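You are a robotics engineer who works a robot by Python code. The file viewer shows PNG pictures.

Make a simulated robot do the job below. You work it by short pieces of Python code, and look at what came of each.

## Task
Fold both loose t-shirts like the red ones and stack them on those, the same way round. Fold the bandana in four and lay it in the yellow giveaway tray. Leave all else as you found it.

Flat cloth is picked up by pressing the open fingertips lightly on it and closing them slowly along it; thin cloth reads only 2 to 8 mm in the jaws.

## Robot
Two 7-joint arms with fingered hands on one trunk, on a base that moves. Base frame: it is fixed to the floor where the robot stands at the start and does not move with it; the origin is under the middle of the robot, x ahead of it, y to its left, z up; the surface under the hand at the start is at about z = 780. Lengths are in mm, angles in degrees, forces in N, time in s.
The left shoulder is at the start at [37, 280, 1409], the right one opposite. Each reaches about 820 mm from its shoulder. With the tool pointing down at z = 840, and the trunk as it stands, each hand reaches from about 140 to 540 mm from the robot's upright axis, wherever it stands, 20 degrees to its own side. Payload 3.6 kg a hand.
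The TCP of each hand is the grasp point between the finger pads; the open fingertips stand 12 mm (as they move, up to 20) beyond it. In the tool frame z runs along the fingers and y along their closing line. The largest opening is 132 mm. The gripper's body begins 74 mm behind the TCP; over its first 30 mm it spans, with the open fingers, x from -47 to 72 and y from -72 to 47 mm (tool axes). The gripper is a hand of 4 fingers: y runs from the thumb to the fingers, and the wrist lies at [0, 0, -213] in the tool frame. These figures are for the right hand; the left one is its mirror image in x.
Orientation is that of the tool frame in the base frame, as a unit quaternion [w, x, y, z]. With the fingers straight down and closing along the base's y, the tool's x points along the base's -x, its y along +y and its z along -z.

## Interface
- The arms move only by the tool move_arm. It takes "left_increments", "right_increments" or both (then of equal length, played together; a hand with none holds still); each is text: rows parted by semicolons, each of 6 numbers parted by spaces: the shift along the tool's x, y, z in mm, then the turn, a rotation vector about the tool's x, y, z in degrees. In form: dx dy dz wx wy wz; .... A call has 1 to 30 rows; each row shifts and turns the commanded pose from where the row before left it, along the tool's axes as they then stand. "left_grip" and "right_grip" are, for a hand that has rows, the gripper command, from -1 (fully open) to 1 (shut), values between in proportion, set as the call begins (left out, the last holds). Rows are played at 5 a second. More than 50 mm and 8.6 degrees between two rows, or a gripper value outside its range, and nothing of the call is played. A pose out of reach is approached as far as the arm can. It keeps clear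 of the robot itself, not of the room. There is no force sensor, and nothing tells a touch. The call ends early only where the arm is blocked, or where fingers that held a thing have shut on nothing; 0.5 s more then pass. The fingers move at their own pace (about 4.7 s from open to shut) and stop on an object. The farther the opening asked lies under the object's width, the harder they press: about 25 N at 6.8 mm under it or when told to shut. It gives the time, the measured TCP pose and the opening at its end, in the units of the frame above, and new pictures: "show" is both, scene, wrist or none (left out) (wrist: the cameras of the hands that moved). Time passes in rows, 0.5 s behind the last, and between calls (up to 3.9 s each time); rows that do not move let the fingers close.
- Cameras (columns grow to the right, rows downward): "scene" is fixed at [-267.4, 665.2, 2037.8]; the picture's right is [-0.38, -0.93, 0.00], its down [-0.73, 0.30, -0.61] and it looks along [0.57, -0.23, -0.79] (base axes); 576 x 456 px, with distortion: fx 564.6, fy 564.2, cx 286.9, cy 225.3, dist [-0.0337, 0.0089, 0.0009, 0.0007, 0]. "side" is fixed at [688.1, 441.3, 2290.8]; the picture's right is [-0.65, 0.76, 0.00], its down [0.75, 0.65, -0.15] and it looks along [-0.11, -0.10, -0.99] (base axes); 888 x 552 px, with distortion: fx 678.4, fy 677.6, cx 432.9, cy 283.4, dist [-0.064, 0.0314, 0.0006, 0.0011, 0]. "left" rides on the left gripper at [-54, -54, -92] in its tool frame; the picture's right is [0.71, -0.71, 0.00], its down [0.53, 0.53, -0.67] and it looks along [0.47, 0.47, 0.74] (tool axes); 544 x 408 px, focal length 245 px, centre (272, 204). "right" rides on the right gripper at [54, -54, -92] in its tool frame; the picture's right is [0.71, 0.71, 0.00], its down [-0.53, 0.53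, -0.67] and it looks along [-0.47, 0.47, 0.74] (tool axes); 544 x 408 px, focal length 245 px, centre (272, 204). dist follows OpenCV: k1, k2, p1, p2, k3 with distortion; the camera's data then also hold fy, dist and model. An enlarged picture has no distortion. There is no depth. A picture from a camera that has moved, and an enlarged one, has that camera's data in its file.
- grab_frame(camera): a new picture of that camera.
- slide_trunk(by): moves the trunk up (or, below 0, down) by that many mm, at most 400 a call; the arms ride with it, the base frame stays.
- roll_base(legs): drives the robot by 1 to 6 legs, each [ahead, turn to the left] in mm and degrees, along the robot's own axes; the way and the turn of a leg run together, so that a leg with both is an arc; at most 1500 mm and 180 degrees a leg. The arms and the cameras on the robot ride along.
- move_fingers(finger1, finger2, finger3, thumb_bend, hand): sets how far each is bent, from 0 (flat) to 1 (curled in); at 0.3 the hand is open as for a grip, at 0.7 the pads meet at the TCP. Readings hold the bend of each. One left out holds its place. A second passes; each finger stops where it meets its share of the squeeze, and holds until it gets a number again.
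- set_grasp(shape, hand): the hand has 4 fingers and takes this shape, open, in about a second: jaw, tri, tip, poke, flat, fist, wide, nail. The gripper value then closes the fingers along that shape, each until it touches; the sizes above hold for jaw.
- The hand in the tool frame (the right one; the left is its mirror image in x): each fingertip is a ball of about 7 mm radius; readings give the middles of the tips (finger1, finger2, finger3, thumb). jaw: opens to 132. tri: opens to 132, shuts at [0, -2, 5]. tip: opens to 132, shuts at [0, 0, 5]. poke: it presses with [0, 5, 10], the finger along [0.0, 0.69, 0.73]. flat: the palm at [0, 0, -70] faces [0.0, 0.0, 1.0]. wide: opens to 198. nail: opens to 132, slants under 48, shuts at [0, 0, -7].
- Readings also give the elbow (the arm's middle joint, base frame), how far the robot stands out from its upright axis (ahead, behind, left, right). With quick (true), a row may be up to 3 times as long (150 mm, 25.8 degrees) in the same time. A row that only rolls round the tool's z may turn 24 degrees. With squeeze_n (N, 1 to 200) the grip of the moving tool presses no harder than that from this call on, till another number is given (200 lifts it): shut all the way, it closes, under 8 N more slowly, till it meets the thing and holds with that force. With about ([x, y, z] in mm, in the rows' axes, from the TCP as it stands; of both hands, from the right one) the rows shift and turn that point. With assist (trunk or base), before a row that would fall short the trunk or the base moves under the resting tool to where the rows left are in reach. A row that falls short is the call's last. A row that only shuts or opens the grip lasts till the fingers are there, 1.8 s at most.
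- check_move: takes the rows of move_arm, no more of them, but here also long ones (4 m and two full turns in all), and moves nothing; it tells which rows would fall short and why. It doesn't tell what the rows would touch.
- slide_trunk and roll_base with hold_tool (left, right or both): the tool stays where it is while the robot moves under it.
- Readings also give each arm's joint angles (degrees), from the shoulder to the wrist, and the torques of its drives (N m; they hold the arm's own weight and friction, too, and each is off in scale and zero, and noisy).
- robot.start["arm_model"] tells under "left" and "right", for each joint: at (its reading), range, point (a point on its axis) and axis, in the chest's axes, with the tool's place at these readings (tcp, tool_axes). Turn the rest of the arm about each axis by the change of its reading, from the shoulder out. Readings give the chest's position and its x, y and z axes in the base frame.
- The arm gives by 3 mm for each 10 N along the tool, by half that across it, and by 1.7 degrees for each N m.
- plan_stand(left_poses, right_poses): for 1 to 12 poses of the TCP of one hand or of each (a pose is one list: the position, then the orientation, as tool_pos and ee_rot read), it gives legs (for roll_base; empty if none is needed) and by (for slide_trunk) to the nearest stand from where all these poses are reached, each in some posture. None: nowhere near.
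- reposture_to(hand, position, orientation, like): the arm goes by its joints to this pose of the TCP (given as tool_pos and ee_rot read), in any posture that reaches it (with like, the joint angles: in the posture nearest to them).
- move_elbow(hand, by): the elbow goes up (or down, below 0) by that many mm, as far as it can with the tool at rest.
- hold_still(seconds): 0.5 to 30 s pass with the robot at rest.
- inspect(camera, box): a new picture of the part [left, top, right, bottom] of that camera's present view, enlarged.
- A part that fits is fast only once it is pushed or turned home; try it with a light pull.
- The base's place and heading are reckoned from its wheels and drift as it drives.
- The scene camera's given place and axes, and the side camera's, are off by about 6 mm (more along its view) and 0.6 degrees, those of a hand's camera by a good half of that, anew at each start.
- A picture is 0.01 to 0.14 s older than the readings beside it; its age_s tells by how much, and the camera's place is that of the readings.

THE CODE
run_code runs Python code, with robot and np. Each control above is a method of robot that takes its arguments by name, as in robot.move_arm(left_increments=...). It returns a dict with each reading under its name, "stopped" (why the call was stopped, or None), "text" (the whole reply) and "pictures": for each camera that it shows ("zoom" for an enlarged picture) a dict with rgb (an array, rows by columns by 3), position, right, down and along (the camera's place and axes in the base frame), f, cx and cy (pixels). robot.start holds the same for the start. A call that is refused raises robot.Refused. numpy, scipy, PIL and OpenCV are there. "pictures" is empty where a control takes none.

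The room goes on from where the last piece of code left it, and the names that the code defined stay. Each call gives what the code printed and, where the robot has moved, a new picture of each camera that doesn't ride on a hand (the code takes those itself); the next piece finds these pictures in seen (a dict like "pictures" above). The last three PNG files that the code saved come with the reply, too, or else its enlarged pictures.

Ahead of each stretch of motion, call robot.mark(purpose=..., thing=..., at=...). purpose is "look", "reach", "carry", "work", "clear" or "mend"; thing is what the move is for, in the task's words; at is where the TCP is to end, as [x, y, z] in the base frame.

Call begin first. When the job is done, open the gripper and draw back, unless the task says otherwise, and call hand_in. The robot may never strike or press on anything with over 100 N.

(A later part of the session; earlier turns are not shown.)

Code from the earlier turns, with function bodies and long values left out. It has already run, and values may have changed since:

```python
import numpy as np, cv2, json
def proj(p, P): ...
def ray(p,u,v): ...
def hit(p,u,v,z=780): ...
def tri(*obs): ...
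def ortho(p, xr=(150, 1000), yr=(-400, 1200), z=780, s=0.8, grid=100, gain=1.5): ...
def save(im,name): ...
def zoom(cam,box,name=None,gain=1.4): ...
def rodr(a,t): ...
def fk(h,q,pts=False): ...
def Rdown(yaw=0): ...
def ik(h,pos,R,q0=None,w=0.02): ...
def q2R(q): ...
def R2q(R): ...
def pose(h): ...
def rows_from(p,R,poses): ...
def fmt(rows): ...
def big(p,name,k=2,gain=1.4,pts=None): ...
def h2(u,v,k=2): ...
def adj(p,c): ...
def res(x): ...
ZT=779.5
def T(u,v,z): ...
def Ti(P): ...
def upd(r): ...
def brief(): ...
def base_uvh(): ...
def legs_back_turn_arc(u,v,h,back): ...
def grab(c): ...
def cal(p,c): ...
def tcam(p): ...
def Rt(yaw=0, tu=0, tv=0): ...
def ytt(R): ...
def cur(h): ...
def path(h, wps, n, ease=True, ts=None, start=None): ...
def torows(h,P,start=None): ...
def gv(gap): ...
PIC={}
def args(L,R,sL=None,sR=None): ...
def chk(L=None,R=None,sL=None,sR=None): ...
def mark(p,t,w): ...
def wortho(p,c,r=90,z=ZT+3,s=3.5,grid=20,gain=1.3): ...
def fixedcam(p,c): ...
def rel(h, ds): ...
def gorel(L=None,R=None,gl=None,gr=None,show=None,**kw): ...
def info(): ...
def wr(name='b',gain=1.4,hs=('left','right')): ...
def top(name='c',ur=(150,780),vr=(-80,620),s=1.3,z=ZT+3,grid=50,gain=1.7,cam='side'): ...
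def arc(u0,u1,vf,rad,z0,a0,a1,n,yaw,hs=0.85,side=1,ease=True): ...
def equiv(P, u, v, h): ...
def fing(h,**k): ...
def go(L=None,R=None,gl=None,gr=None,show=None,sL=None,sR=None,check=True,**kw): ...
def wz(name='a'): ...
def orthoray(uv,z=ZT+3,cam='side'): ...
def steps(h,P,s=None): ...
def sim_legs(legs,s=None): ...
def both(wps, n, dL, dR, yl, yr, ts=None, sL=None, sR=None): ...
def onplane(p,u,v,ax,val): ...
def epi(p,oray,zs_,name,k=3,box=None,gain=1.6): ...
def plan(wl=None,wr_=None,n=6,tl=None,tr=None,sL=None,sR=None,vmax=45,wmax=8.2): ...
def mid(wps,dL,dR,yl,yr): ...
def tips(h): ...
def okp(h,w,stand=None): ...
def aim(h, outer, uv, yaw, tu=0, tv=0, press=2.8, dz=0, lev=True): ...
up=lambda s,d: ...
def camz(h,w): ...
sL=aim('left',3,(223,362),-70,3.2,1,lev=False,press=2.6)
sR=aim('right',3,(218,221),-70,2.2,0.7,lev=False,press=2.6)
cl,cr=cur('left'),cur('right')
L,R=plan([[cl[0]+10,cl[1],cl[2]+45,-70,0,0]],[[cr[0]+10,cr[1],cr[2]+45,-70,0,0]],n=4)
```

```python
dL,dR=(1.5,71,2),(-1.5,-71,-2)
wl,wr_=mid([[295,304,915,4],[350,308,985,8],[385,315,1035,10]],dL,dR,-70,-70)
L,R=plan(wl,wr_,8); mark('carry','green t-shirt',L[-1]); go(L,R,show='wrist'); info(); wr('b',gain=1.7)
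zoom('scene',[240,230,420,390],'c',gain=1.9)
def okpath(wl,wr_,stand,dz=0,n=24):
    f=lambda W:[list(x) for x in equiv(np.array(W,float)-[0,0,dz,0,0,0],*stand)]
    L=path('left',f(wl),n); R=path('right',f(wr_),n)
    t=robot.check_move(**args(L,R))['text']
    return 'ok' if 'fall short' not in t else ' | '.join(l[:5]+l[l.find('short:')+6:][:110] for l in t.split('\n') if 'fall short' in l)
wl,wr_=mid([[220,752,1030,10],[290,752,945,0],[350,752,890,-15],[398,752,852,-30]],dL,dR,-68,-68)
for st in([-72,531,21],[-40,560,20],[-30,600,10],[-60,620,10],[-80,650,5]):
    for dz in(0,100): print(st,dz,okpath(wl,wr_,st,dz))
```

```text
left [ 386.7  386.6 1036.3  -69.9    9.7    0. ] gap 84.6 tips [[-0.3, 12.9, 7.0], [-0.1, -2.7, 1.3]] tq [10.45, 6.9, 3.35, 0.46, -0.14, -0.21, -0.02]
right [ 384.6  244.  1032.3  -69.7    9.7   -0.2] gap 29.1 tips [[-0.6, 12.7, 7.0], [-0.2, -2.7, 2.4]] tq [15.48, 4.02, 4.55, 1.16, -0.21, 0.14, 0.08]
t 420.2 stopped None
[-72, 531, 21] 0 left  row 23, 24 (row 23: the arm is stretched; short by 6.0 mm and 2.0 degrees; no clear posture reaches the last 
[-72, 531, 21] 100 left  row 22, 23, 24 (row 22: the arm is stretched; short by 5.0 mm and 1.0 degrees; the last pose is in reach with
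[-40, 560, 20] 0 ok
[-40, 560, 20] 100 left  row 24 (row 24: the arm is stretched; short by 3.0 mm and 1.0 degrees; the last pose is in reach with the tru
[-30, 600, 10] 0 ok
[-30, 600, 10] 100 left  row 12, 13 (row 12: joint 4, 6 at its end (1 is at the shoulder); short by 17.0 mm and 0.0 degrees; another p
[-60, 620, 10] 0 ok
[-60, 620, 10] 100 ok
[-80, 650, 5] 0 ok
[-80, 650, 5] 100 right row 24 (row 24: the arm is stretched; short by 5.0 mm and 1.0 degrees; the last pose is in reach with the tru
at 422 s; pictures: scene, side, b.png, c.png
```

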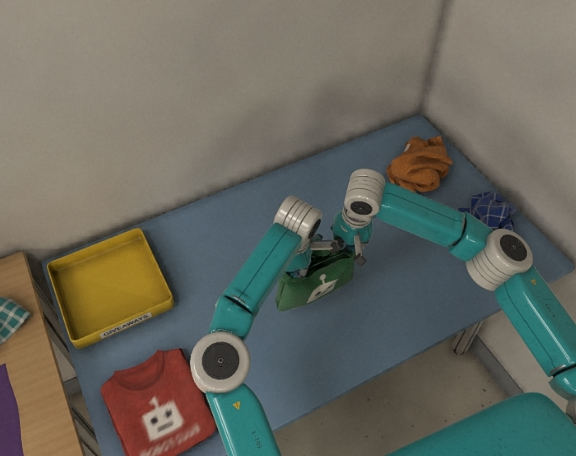

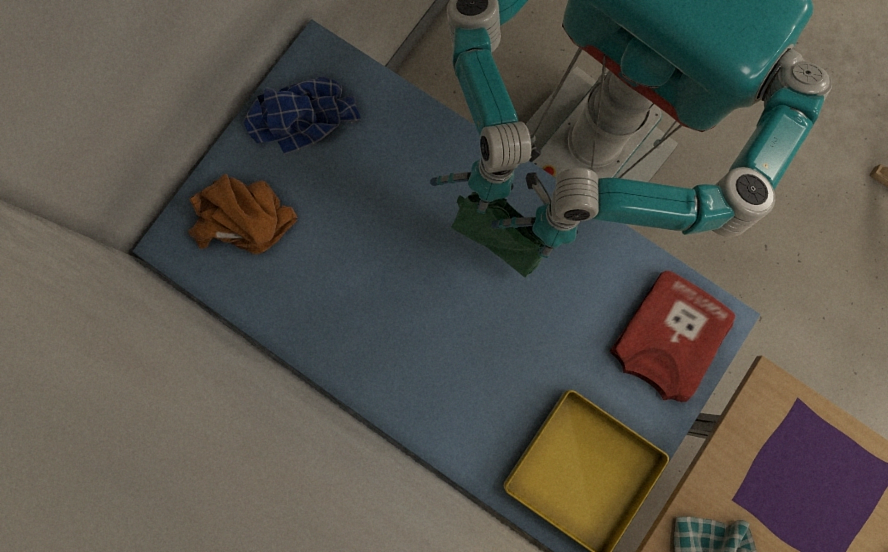

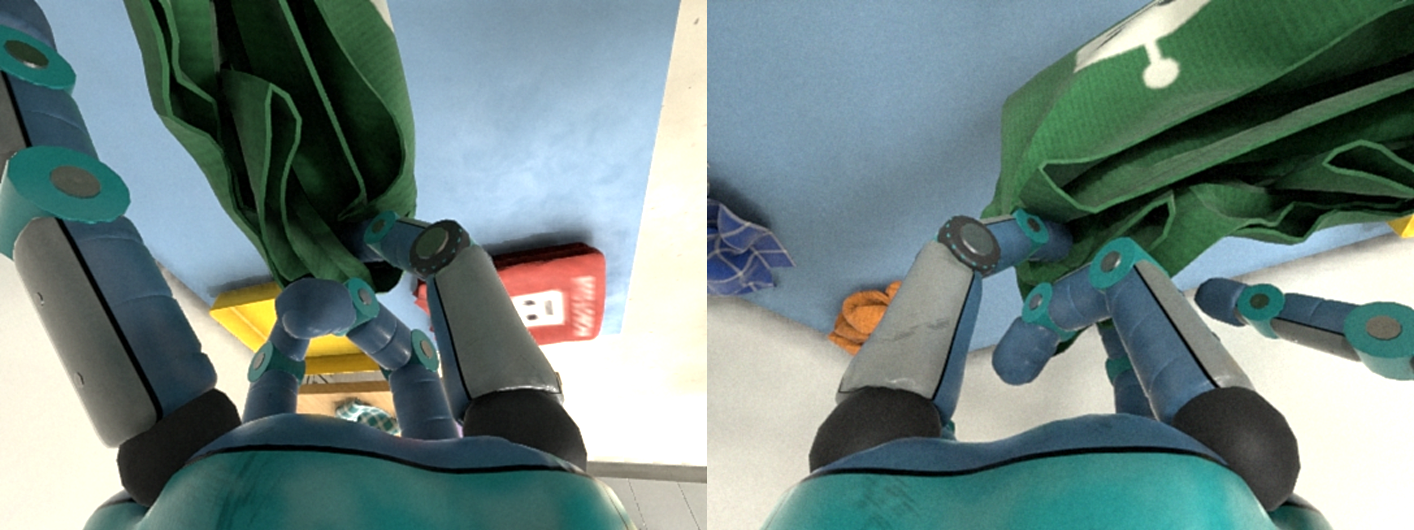

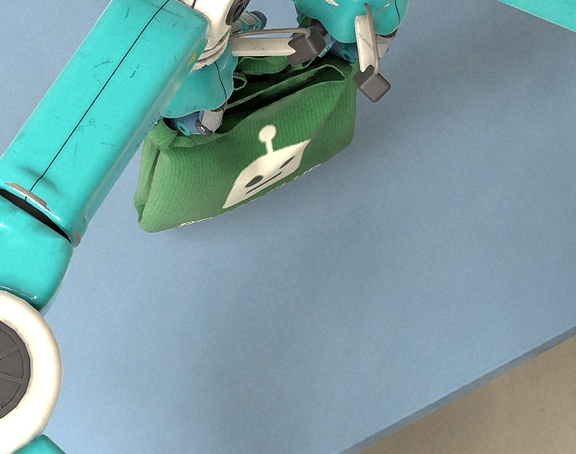

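```python
psd=fixedcam(zoom('side',[440,185,560,290],'a',gain=2.6),'side'); psc=fixedcam(zoom('scene',[265,245,365,320],'b',gain=1.9),'scene')
STAND=[-50,575,18]
wl,wr_=mid([[222,752,1058,10]],dL,dR,-69,-69)
eL=equiv(wl,*STAND)[0]; eR=equiv(wr_,*STAND)[0]; print(eL.round(1),eR.round(1))
L,R=plan([eL],[eR],8); print(len(L),chk(L,R))
u0,v0,h0=base_uvh(); d=np.degrees(np.arctan2(STAND[1]-v0,STAND[0]-u0)); c=np.hypot(STAND[0]-u0,STAND[1]-v0); print(d,c)
```

```text
[ 160.3  483.8 1060.   -91.9    9.2   -3.9] [ 102.3  354.1 1056.   -91.9    9.2   -3.9]
9 True
57.08893347697263 254.14938742874898
at 422 s; pictures: scene, side, a.png, b.png
```

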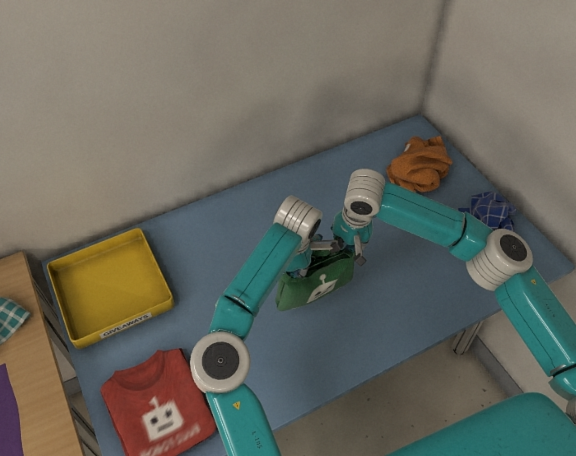

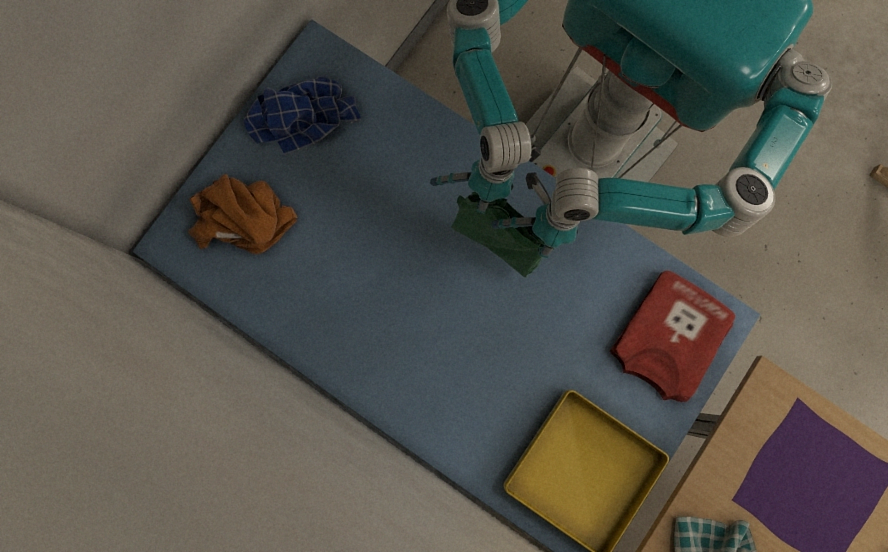

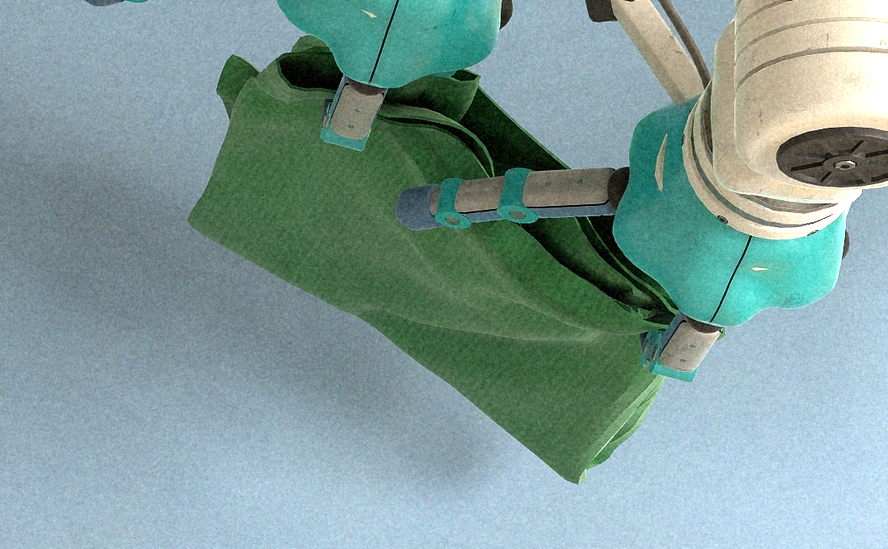

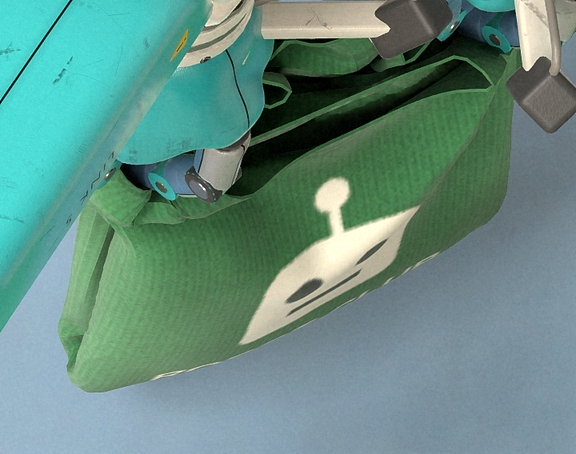

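```python
print(tri((psd,580,483),(psc,66,368))); print(tri((psd,190,222),(psc,503,200)))
mark('carry','green t-shirt',[222,752,1058])
go(L,R)
legs=[[0,float(d-h0)],[float(c),0],[0,float(STAND[2]-d)]]
r=upd(robot.roll_base(legs=legs)); brief(); print({k:r[k] for k in r if k not in robot.start and 'allow' not in k})
for h in('left','right'): PIC[h]=grab(h)
wr('b',gain=1.5)
top('a',ur=(100,620),vr=(520,960),s=2,z=818);
```

```text
(array([419.82, 406.76, 828.75]), [0.4774899796113425, 0.47748997961113615])
(array([415.57, 200.73, 814.58]), [7.165986290424993, 7.165986290424999])
left uvz [ 226.1  818.2 1059.3] zaxis [ 0.18 -0.   -0.98] yaw -68.8 gap 84.6 q [107.7, 64.1, -61.2, 126.7, -66.4, 93.3, -87.0] elbow [  81. 1082. 1223.]
right uvz [ 222.1  677.8 1055.5] zaxis [ 0.17 -0.   -0.98] yaw -69.4 gap 29.1 q [118.3, 25.4, -62.9, 106.9, 109.9, -99.1, 106.9] elbow [ 340.  436. 1238.]
t 431.0 base uv [-48.1 568. ] h 17.4 chest [ -35.  573. 1070.] bow 3.7 stopped None
{}
at 433 s; pictures: scene, side, b.png, a.png
```

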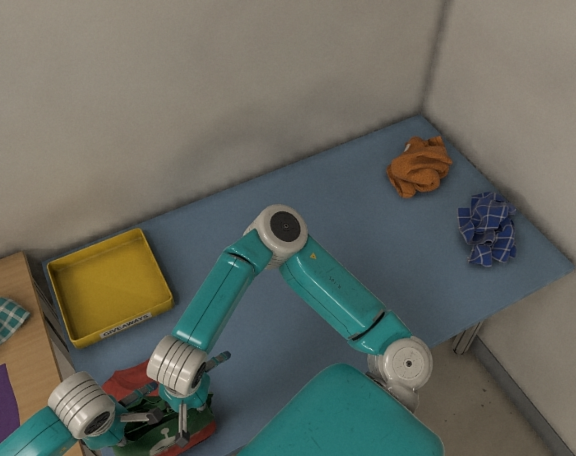

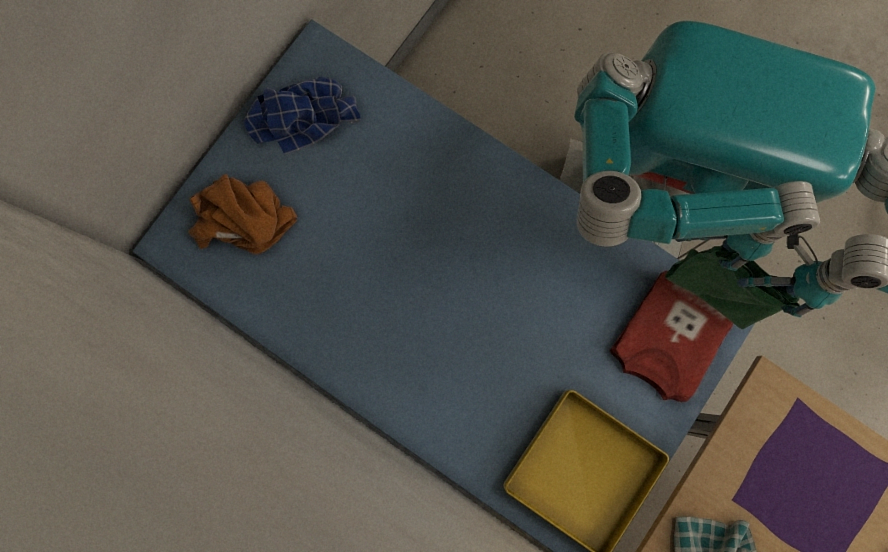

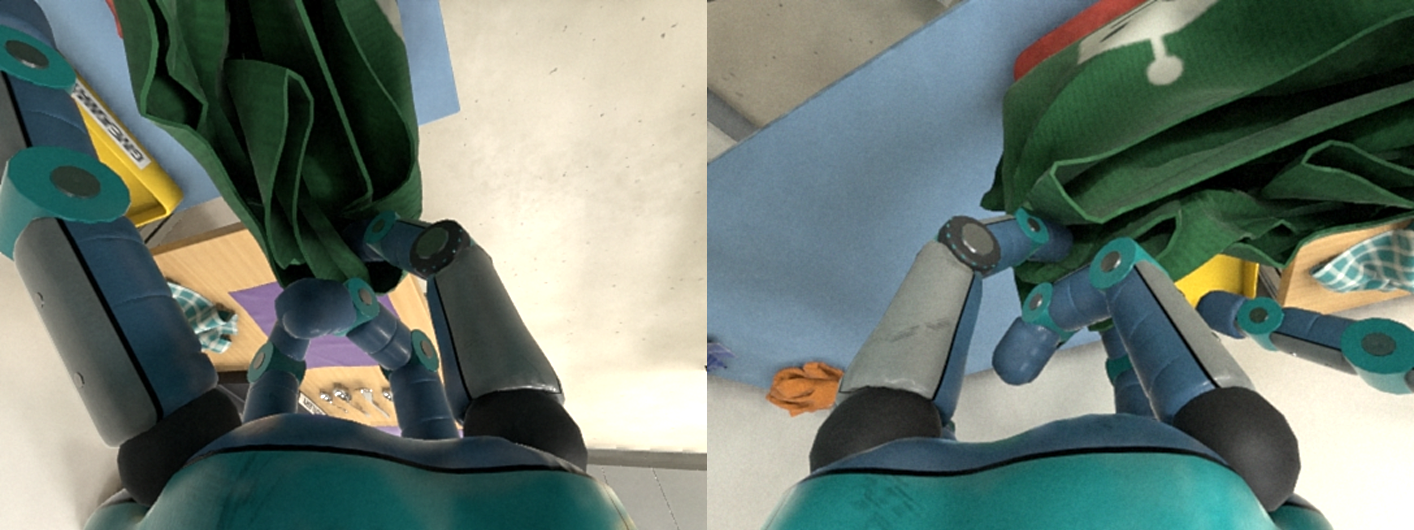

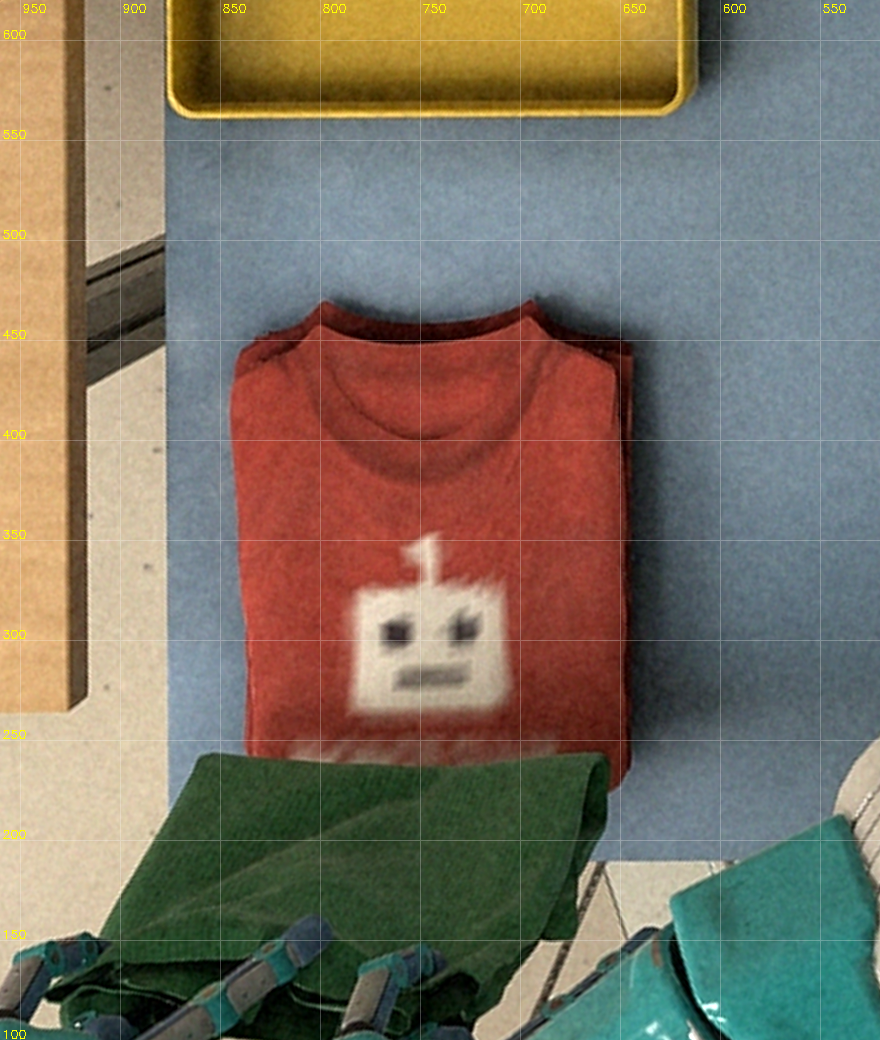

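```python
dL,dR=(1,71,2),(-1,-71,-2)
wl,wr_=mid([[205,741,1032,0],[250,741,1003,-8],[315,742,964,-16],[372,743,908,-26],[403,744,856,-34]],dL,dR,-69,-69)
L,R=plan(wl,wr_,16); mark('carry','green t-shirt: lay it on the red stack',L[-1]); go(L,R,show='wrist'); info(); wr('b',gain=1.6)
top('a',ur=(150,620),vr=(560,940),s=2.2,z=830); zoom('scene',[70,320,240,456],'c',gain=1.8);
```

```text
left hand would fall short: row 16 (row 16: joint 6 at its end (1 is at the shoulder); short by 3.0 mm and 1.0 degrees; the last pose is in reach with the trunk moved by -50.0 mm; with assist the robot looks for a place from which the rows are in reach)
Traceback (most recent call last):
  File "code144", line 3, in <module>
    L,R=plan(wl,wr_,16); mark('carry','green t-shirt: lay it on the red stack',L[-1]); go(L,R,show='wrist'); info(); wr('b',gain=1.6)
                                                                                       ~~^^^^^^^^^^^^^^^^^^
  File "code30", line 4, in go
    if check and not chk(L,R,sL,sR): raise RuntimeError('out of reach')
                                     ^^^^^^^^^^^^^^^^^^^^^^^^^^^^^^^^^^
RuntimeError: out of reach
at 434 s; pictures: scene, side
```

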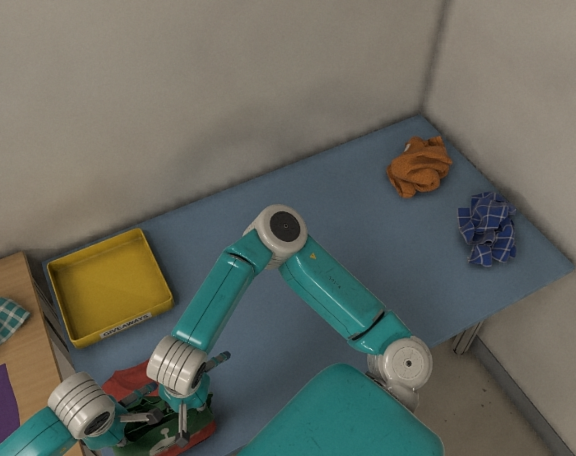

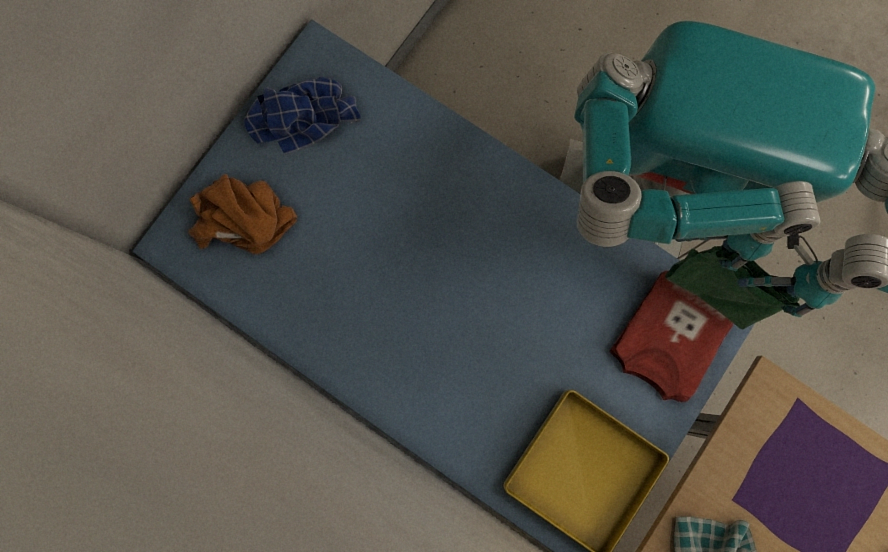

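```python
wl,wr_=mid([[205,741,1032,0],[250,741,1003,-8],[315,742,964,-15],[372,743,908,-23],[403,744,858,-28]],dL,dR,-69,-69)
L,R=plan(wl,wr_,16); mark('carry','green t-shirt: lay it on the red stack',L[-1]); go(L,R,show='wrist'); info(); wr('b',gain=1.6)
top('a',ur=(150,620),vr=(560,940),s=2.2,z=830); zoom('scene',[70,320,240,456],'c',gain=1.8);
```

```text
left [404.1 815.2 859.7 -69.2 -28.    0.4] gap 84.6 tips [[-0.8, 12.1, 6.5], [0.4, -4.1, 2.4]] tq [11.21, 6.87, 2.4, 1.08, 0.15, 0.07, -0.06]
right [401.7 673.  856.6 -69.2 -27.9   0.5] gap 29.6 tips [[-0.6, 12.7, 7.0], [0.5, -2.3, 2.1]] tq [15.93, 3.37, 5.3, 1.16, 0.52, -0.09, 0.05]
t 438.3 stopped None
at 439 s; pictures: scene, side, b.png, a.png, c.png
```

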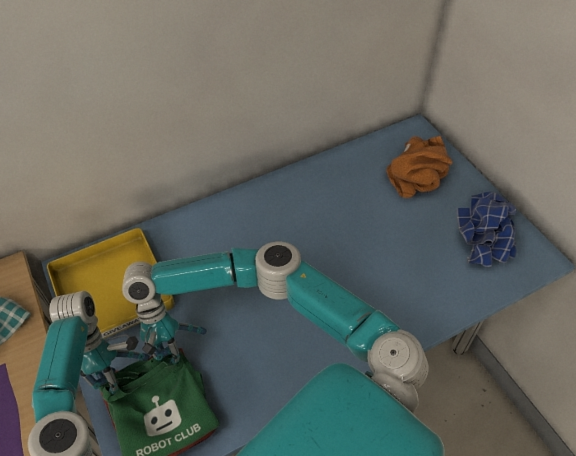

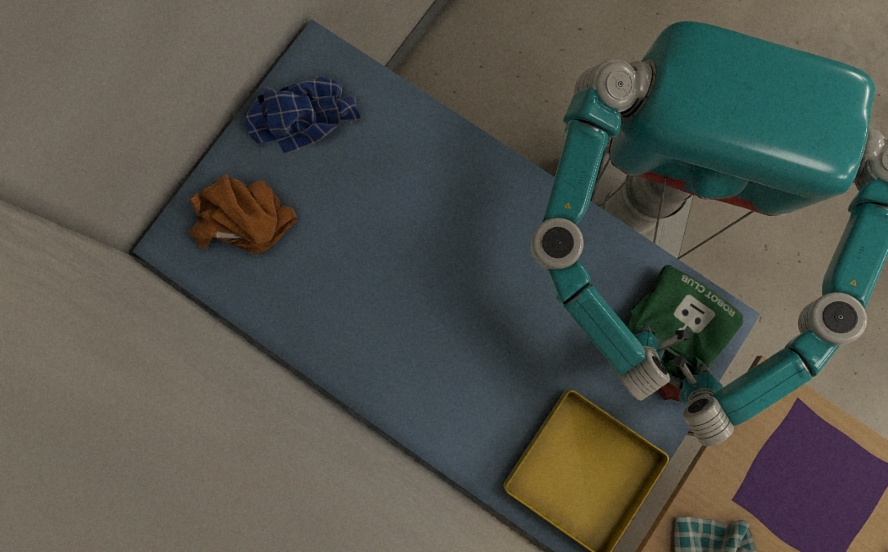

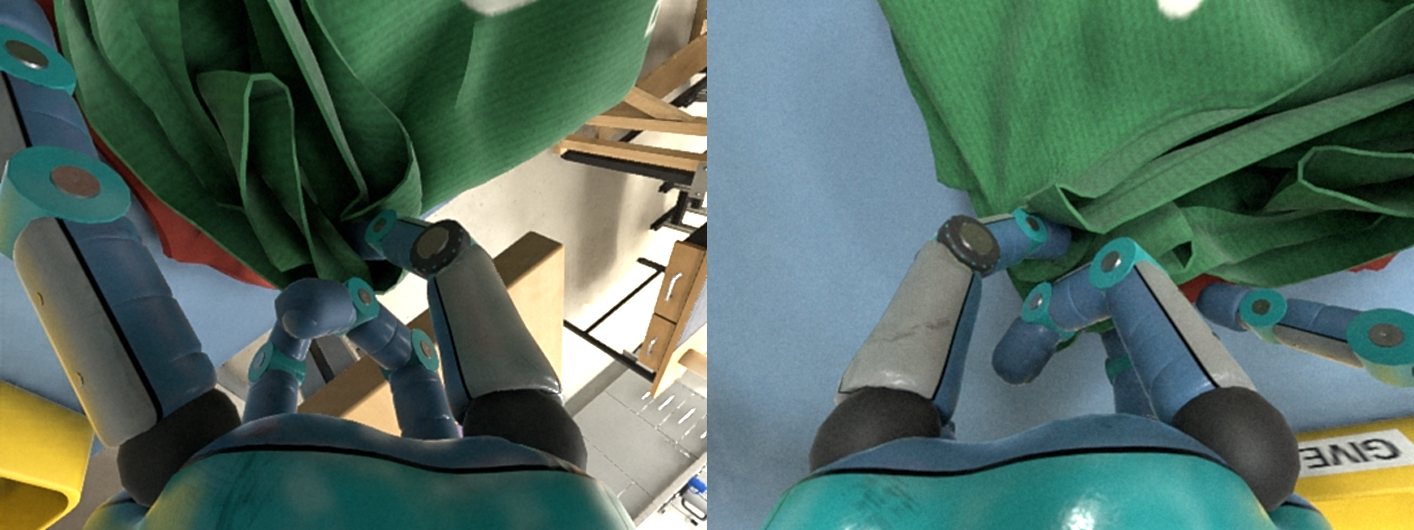

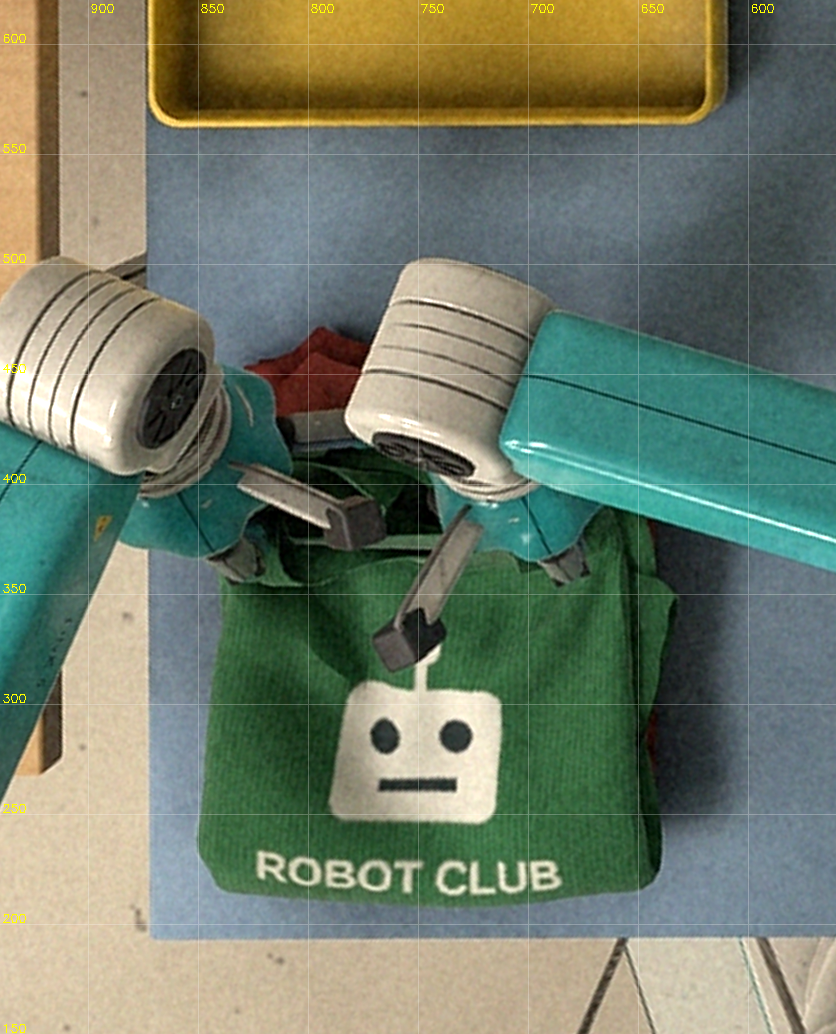

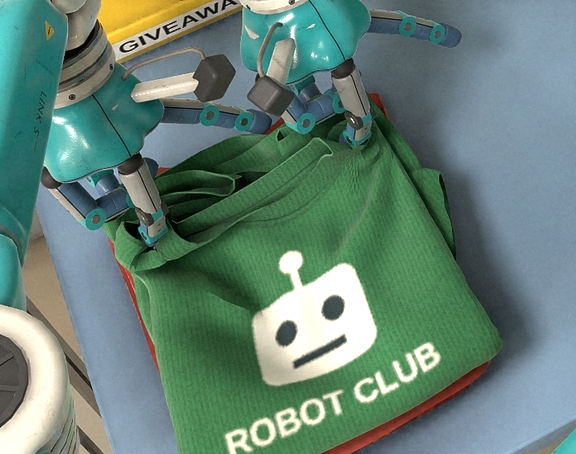

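```python
wl,wr_=mid([[411,744,853,-27]],dL,dR,-69,-69); L,R=plan(wl,wr_,2); go(L,R)
mark('clear','green t-shirt',[470,744,900])
fing('left',finger2=0.5,thumb_bend=0.66); fing('right',finger2=0.5,thumb_bend=0.66)
wl,wr_=mid([[440,744,857,-20],[472,744,862,-10]],dL,dR,-69,-69)
L,R=plan(wl+[[505,820,930,-69,0,0]],wr_+[[500,600,925,-69,0,0]],11,tl=[.28,.55,1],tr=[.28,.55,1]); go(L,R,show='wrist'); info(); wr('b',gain=1.6)
top('a',ur=(150,620),vr=(560,940),s=2.2,z=835); zoom('scene',[70,320,240,456],'c',gain=1.8);
```

```text
left [0.0, 0.52, 1.0, 0.69] [[-99.4, -0.2, -11.1], [-0.6, 37.1, 4.9], [-16.6, -0.9, -38.4], [-0.5, -9.2, 2.0]]
right [1.0, 0.53, 0.01, 0.69] [[-17.0, 0.0, -37.5], [-0.2, 35.0, 5.2], [-98.3, -0.5, -10.5], [-0.2, -10.0, 1.6]]
left [504.4 819.8 929.7 -68.8   0.3   0.2] gap 85.1 tips [[1.2, 39.0, 5.4], [0.0, -9.9, 3.5]] tq [11.2, 7.23, 2.77, 0.25, 0.07, -0.07, -0.16]
right [499.5 600.3 924.5 -69.1  -0.1  -0.1] gap 34.4 tips [[0.0, 39.3, 5.0], [-0.4, -13.2, 4.8]] tq [14.98, 2.92, 5.95, -0.28, 0.2, -0.13, -0.03]
t 445.8 stopped None
at 446 s; pictures: scene, side, b.png, a.png, c.png
```

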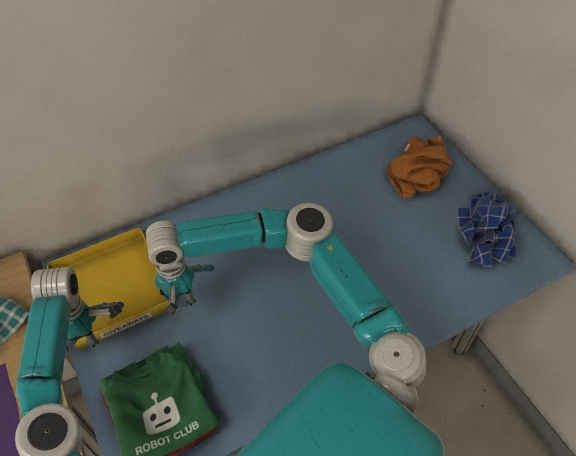

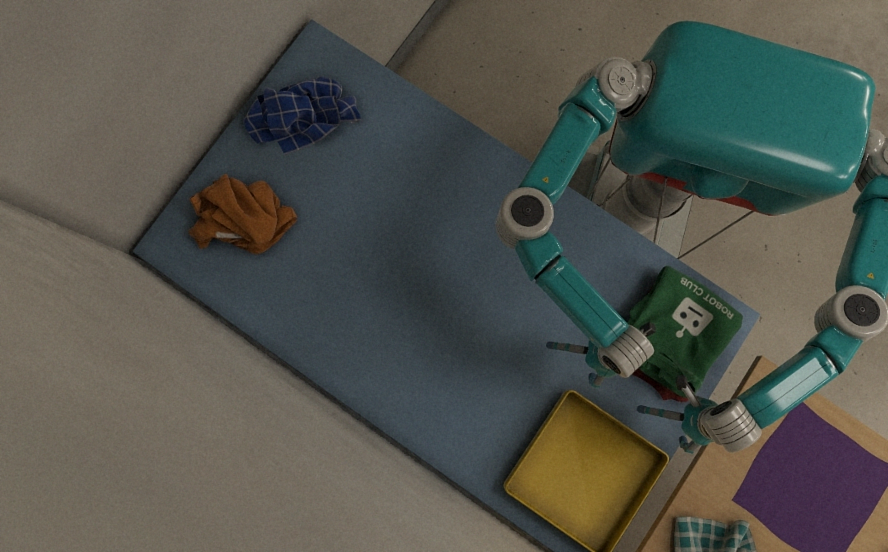

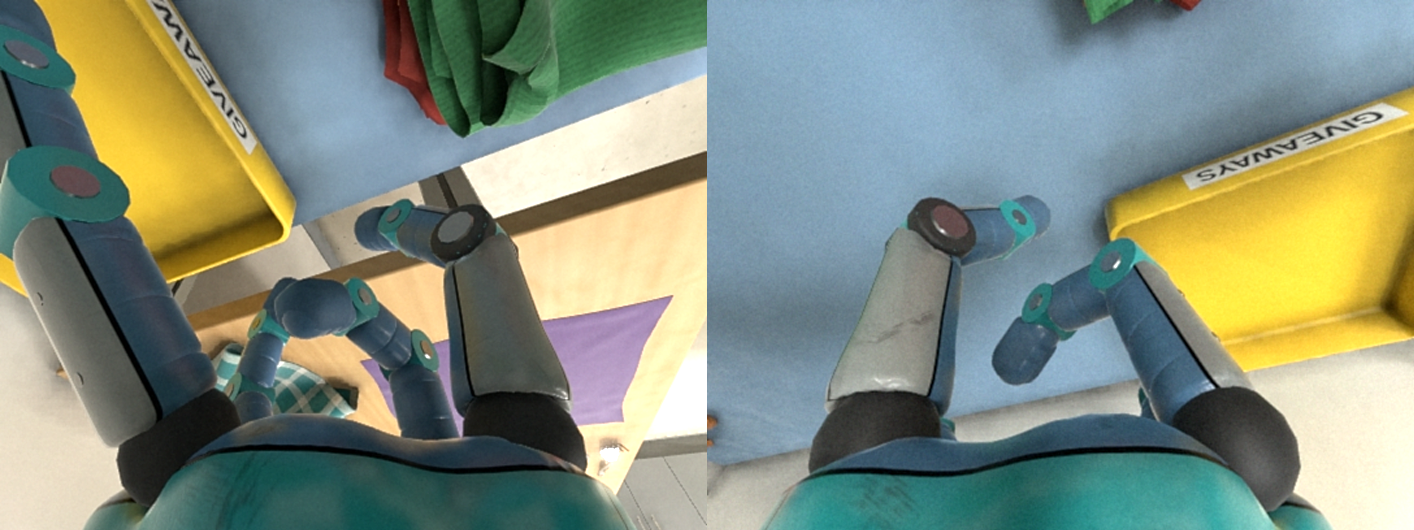

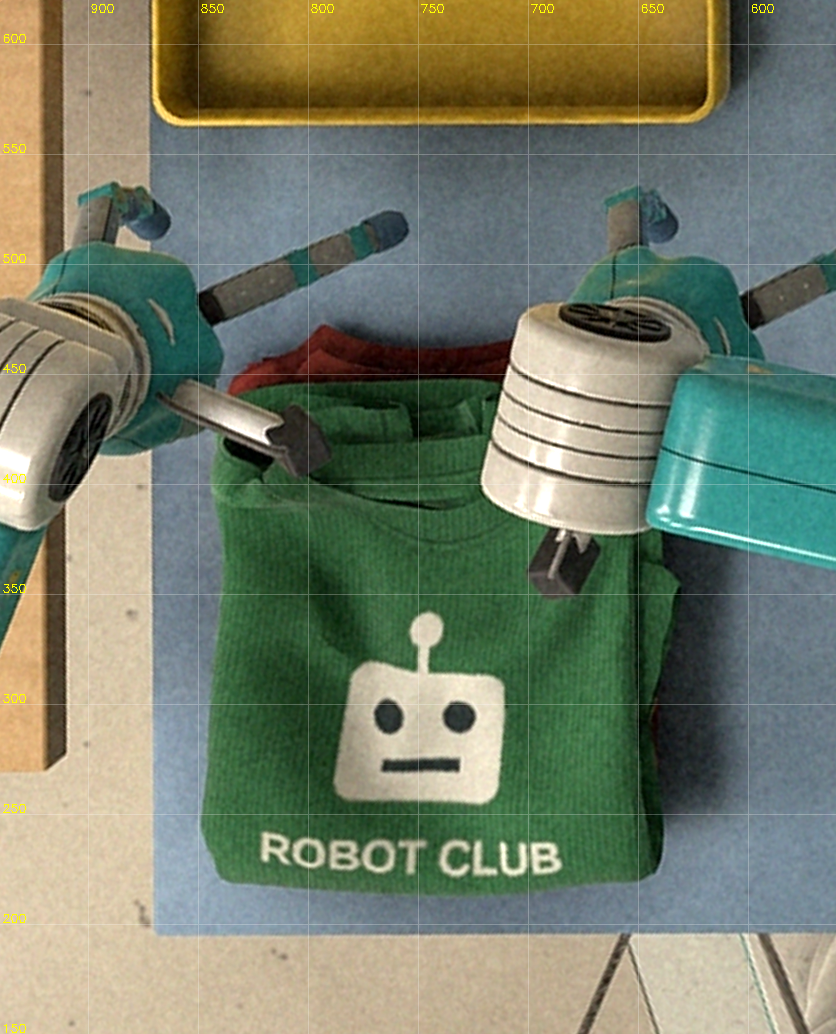

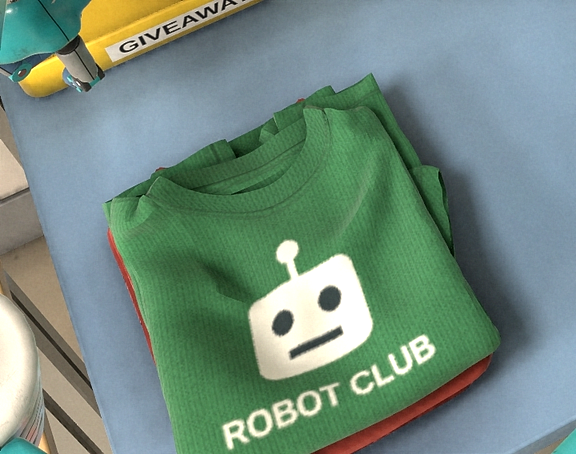

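```python
psc=fixedcam(zoom('scene',[95,335,225,445],'a',gain=1.8),'scene'); psd=fixedcam(zoom('side',[615,255,765,405],'b',gain=2.6),'side')
pl=tcam(zoom('left',[270,0,470,130],'c',gain=1.8))
```

```text
at 446 s; pictures: a.png, b.png, c.png
```

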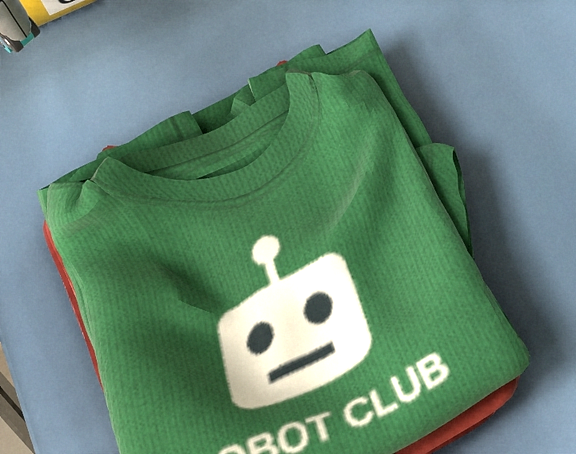

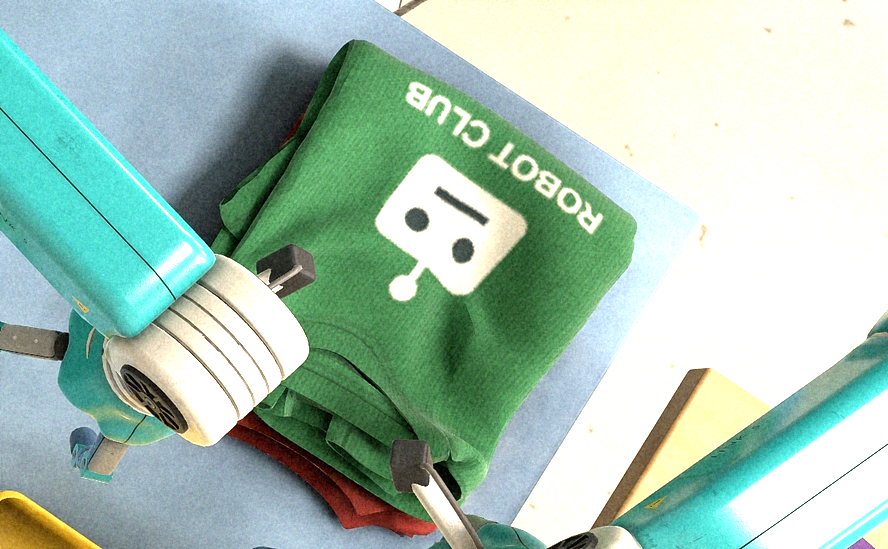

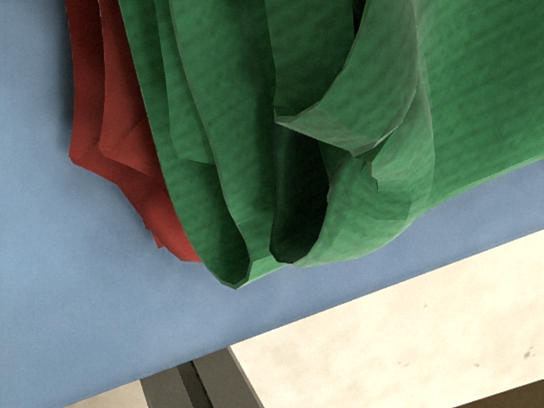

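```python
for n,a,b in [('ball',(266,249),(404,288)),('eyeL',(259,338),(463,250)),('eyeR',(319,306),(416,220)),('B',(441,366),(414,92)),('mouthL',(270,379),(486,222)),('mouthR',(333,346),(437,191))]:
    X,e=tri((psc,*a),(psd,*b)); print(n,X.round(0),np.round(e,1))
X,e=tri((psc,104,157),(pl,275,121)); print('neck tip L',X.round(0),np.round(e,1))
X,e=tri((psc,40,190),(pl,235,287)); print('hem L',X.round(0),np.round(e,1))
```

```text
ball [336. 745. 846.] [0.9 0.9]
eyeL [295. 764. 839.] [1.3 1.3]
eyeR [296. 731. 841.] [0.8 0.8]
B [235. 686. 850.] [0.3 0.3]
mouthL [273. 766. 838.] [0.9 0.9]
mouthR [274. 732. 839.] [0.4 0.4]
neck tip L [429. 805. 840.] [3.6 3.6]
hem L [440. 848. 816.] [0.4 0.4]
at 446 s; pictures: none, as the robot has not moved
```

```python
top('a',ur=(560,810),vr=(-360,-70),s=3.6,z=ZT+15,grid=50,gain=1.9)
zoom('scene',[380,125,460,205],'b',gain=1.9)
top('c',ur=(260,520),vr=(-380,-100),s=3.6,z=ZT+15,grid=50,gain=2.2);
```

```text
at 446 s; pictures: a.png, b.png, c.png
```

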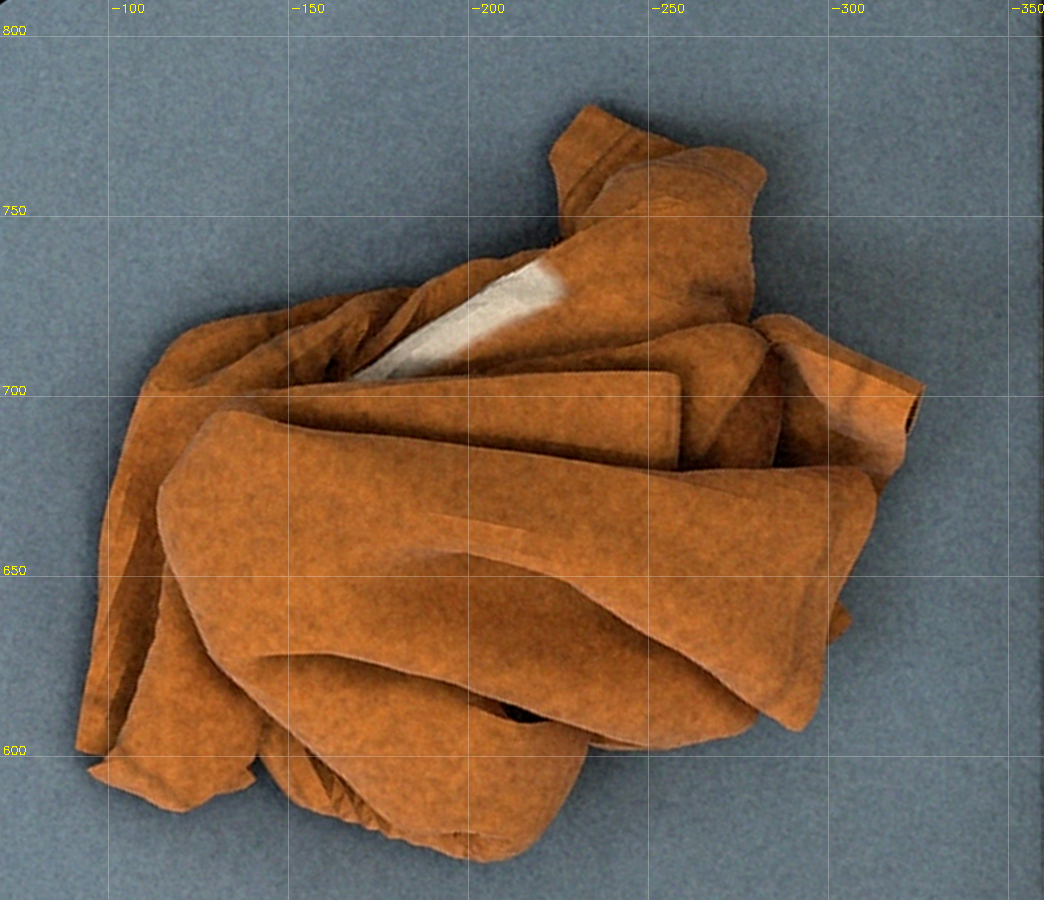

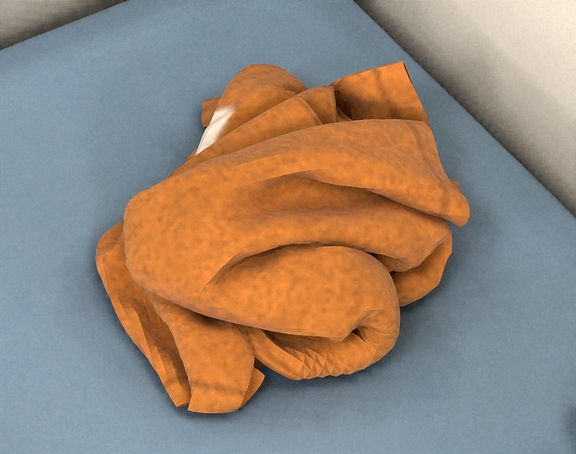

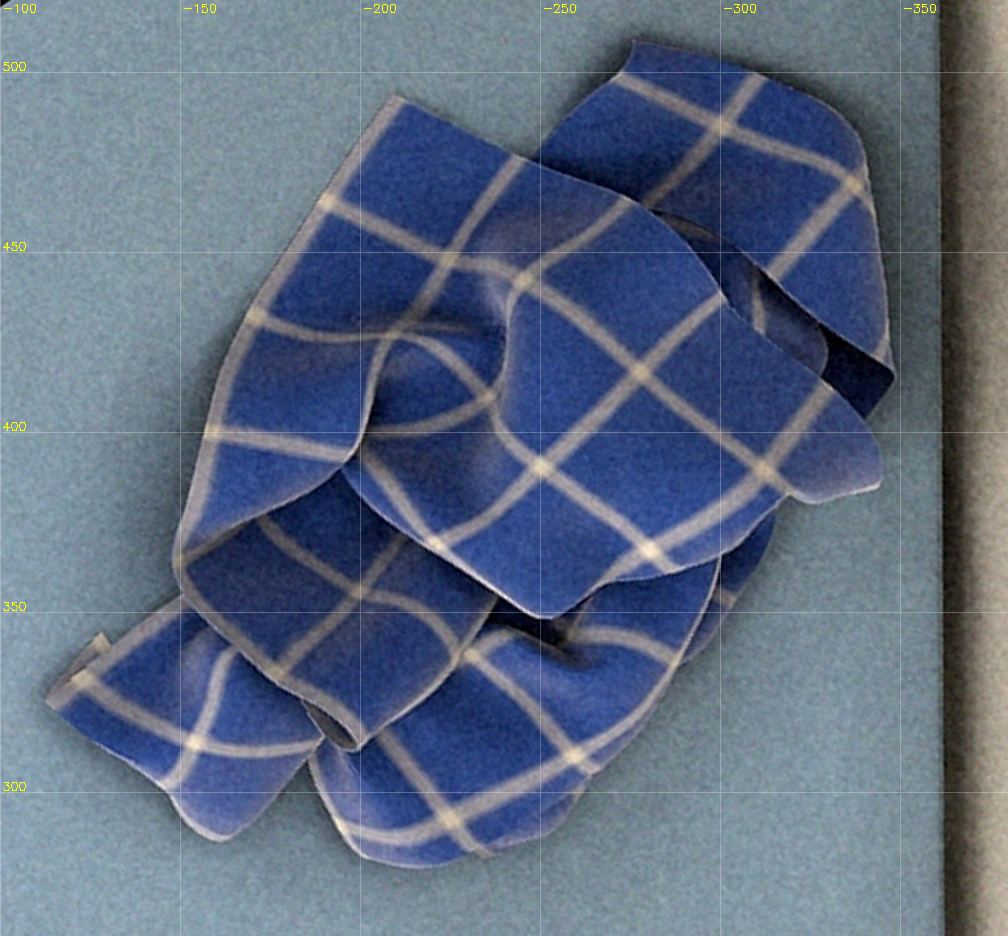

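```python
def enh(p,name,k=1.6,g=1.0,n=4,cam=None,box=None):
    im=np.mean([zoom(cam,box)['rgb'].astype(float) for _ in range(n)],0) if cam else p['rgb'].astype(float)
    gr=im[...,0]*0.6+im[...,1]*0.4
    im=cv2.resize(im,None,fx=k,fy=k,interpolation=cv2.INTER_CUBIC)
    lab=cv2.cvtColor(np.clip(im*g,0,255).astype(np.uint8),cv2.COLOR_RGB2LAB)
    lab[...,0]=cv2.createCLAHE(3.0,(4,4)).apply(lab[...,0]); save(cv2.cvtColor(lab,cv2.COLOR_LAB2RGB),name)
enh(None,'a',k=1.5,g=1.9,cam='side',box=[180,168,305,262])
enh(None,'b',k=2.2,g=1.7,cam='scene',box=[383,132,457,200])
```

```text
at 446 s; pictures: a.png, b.png
```

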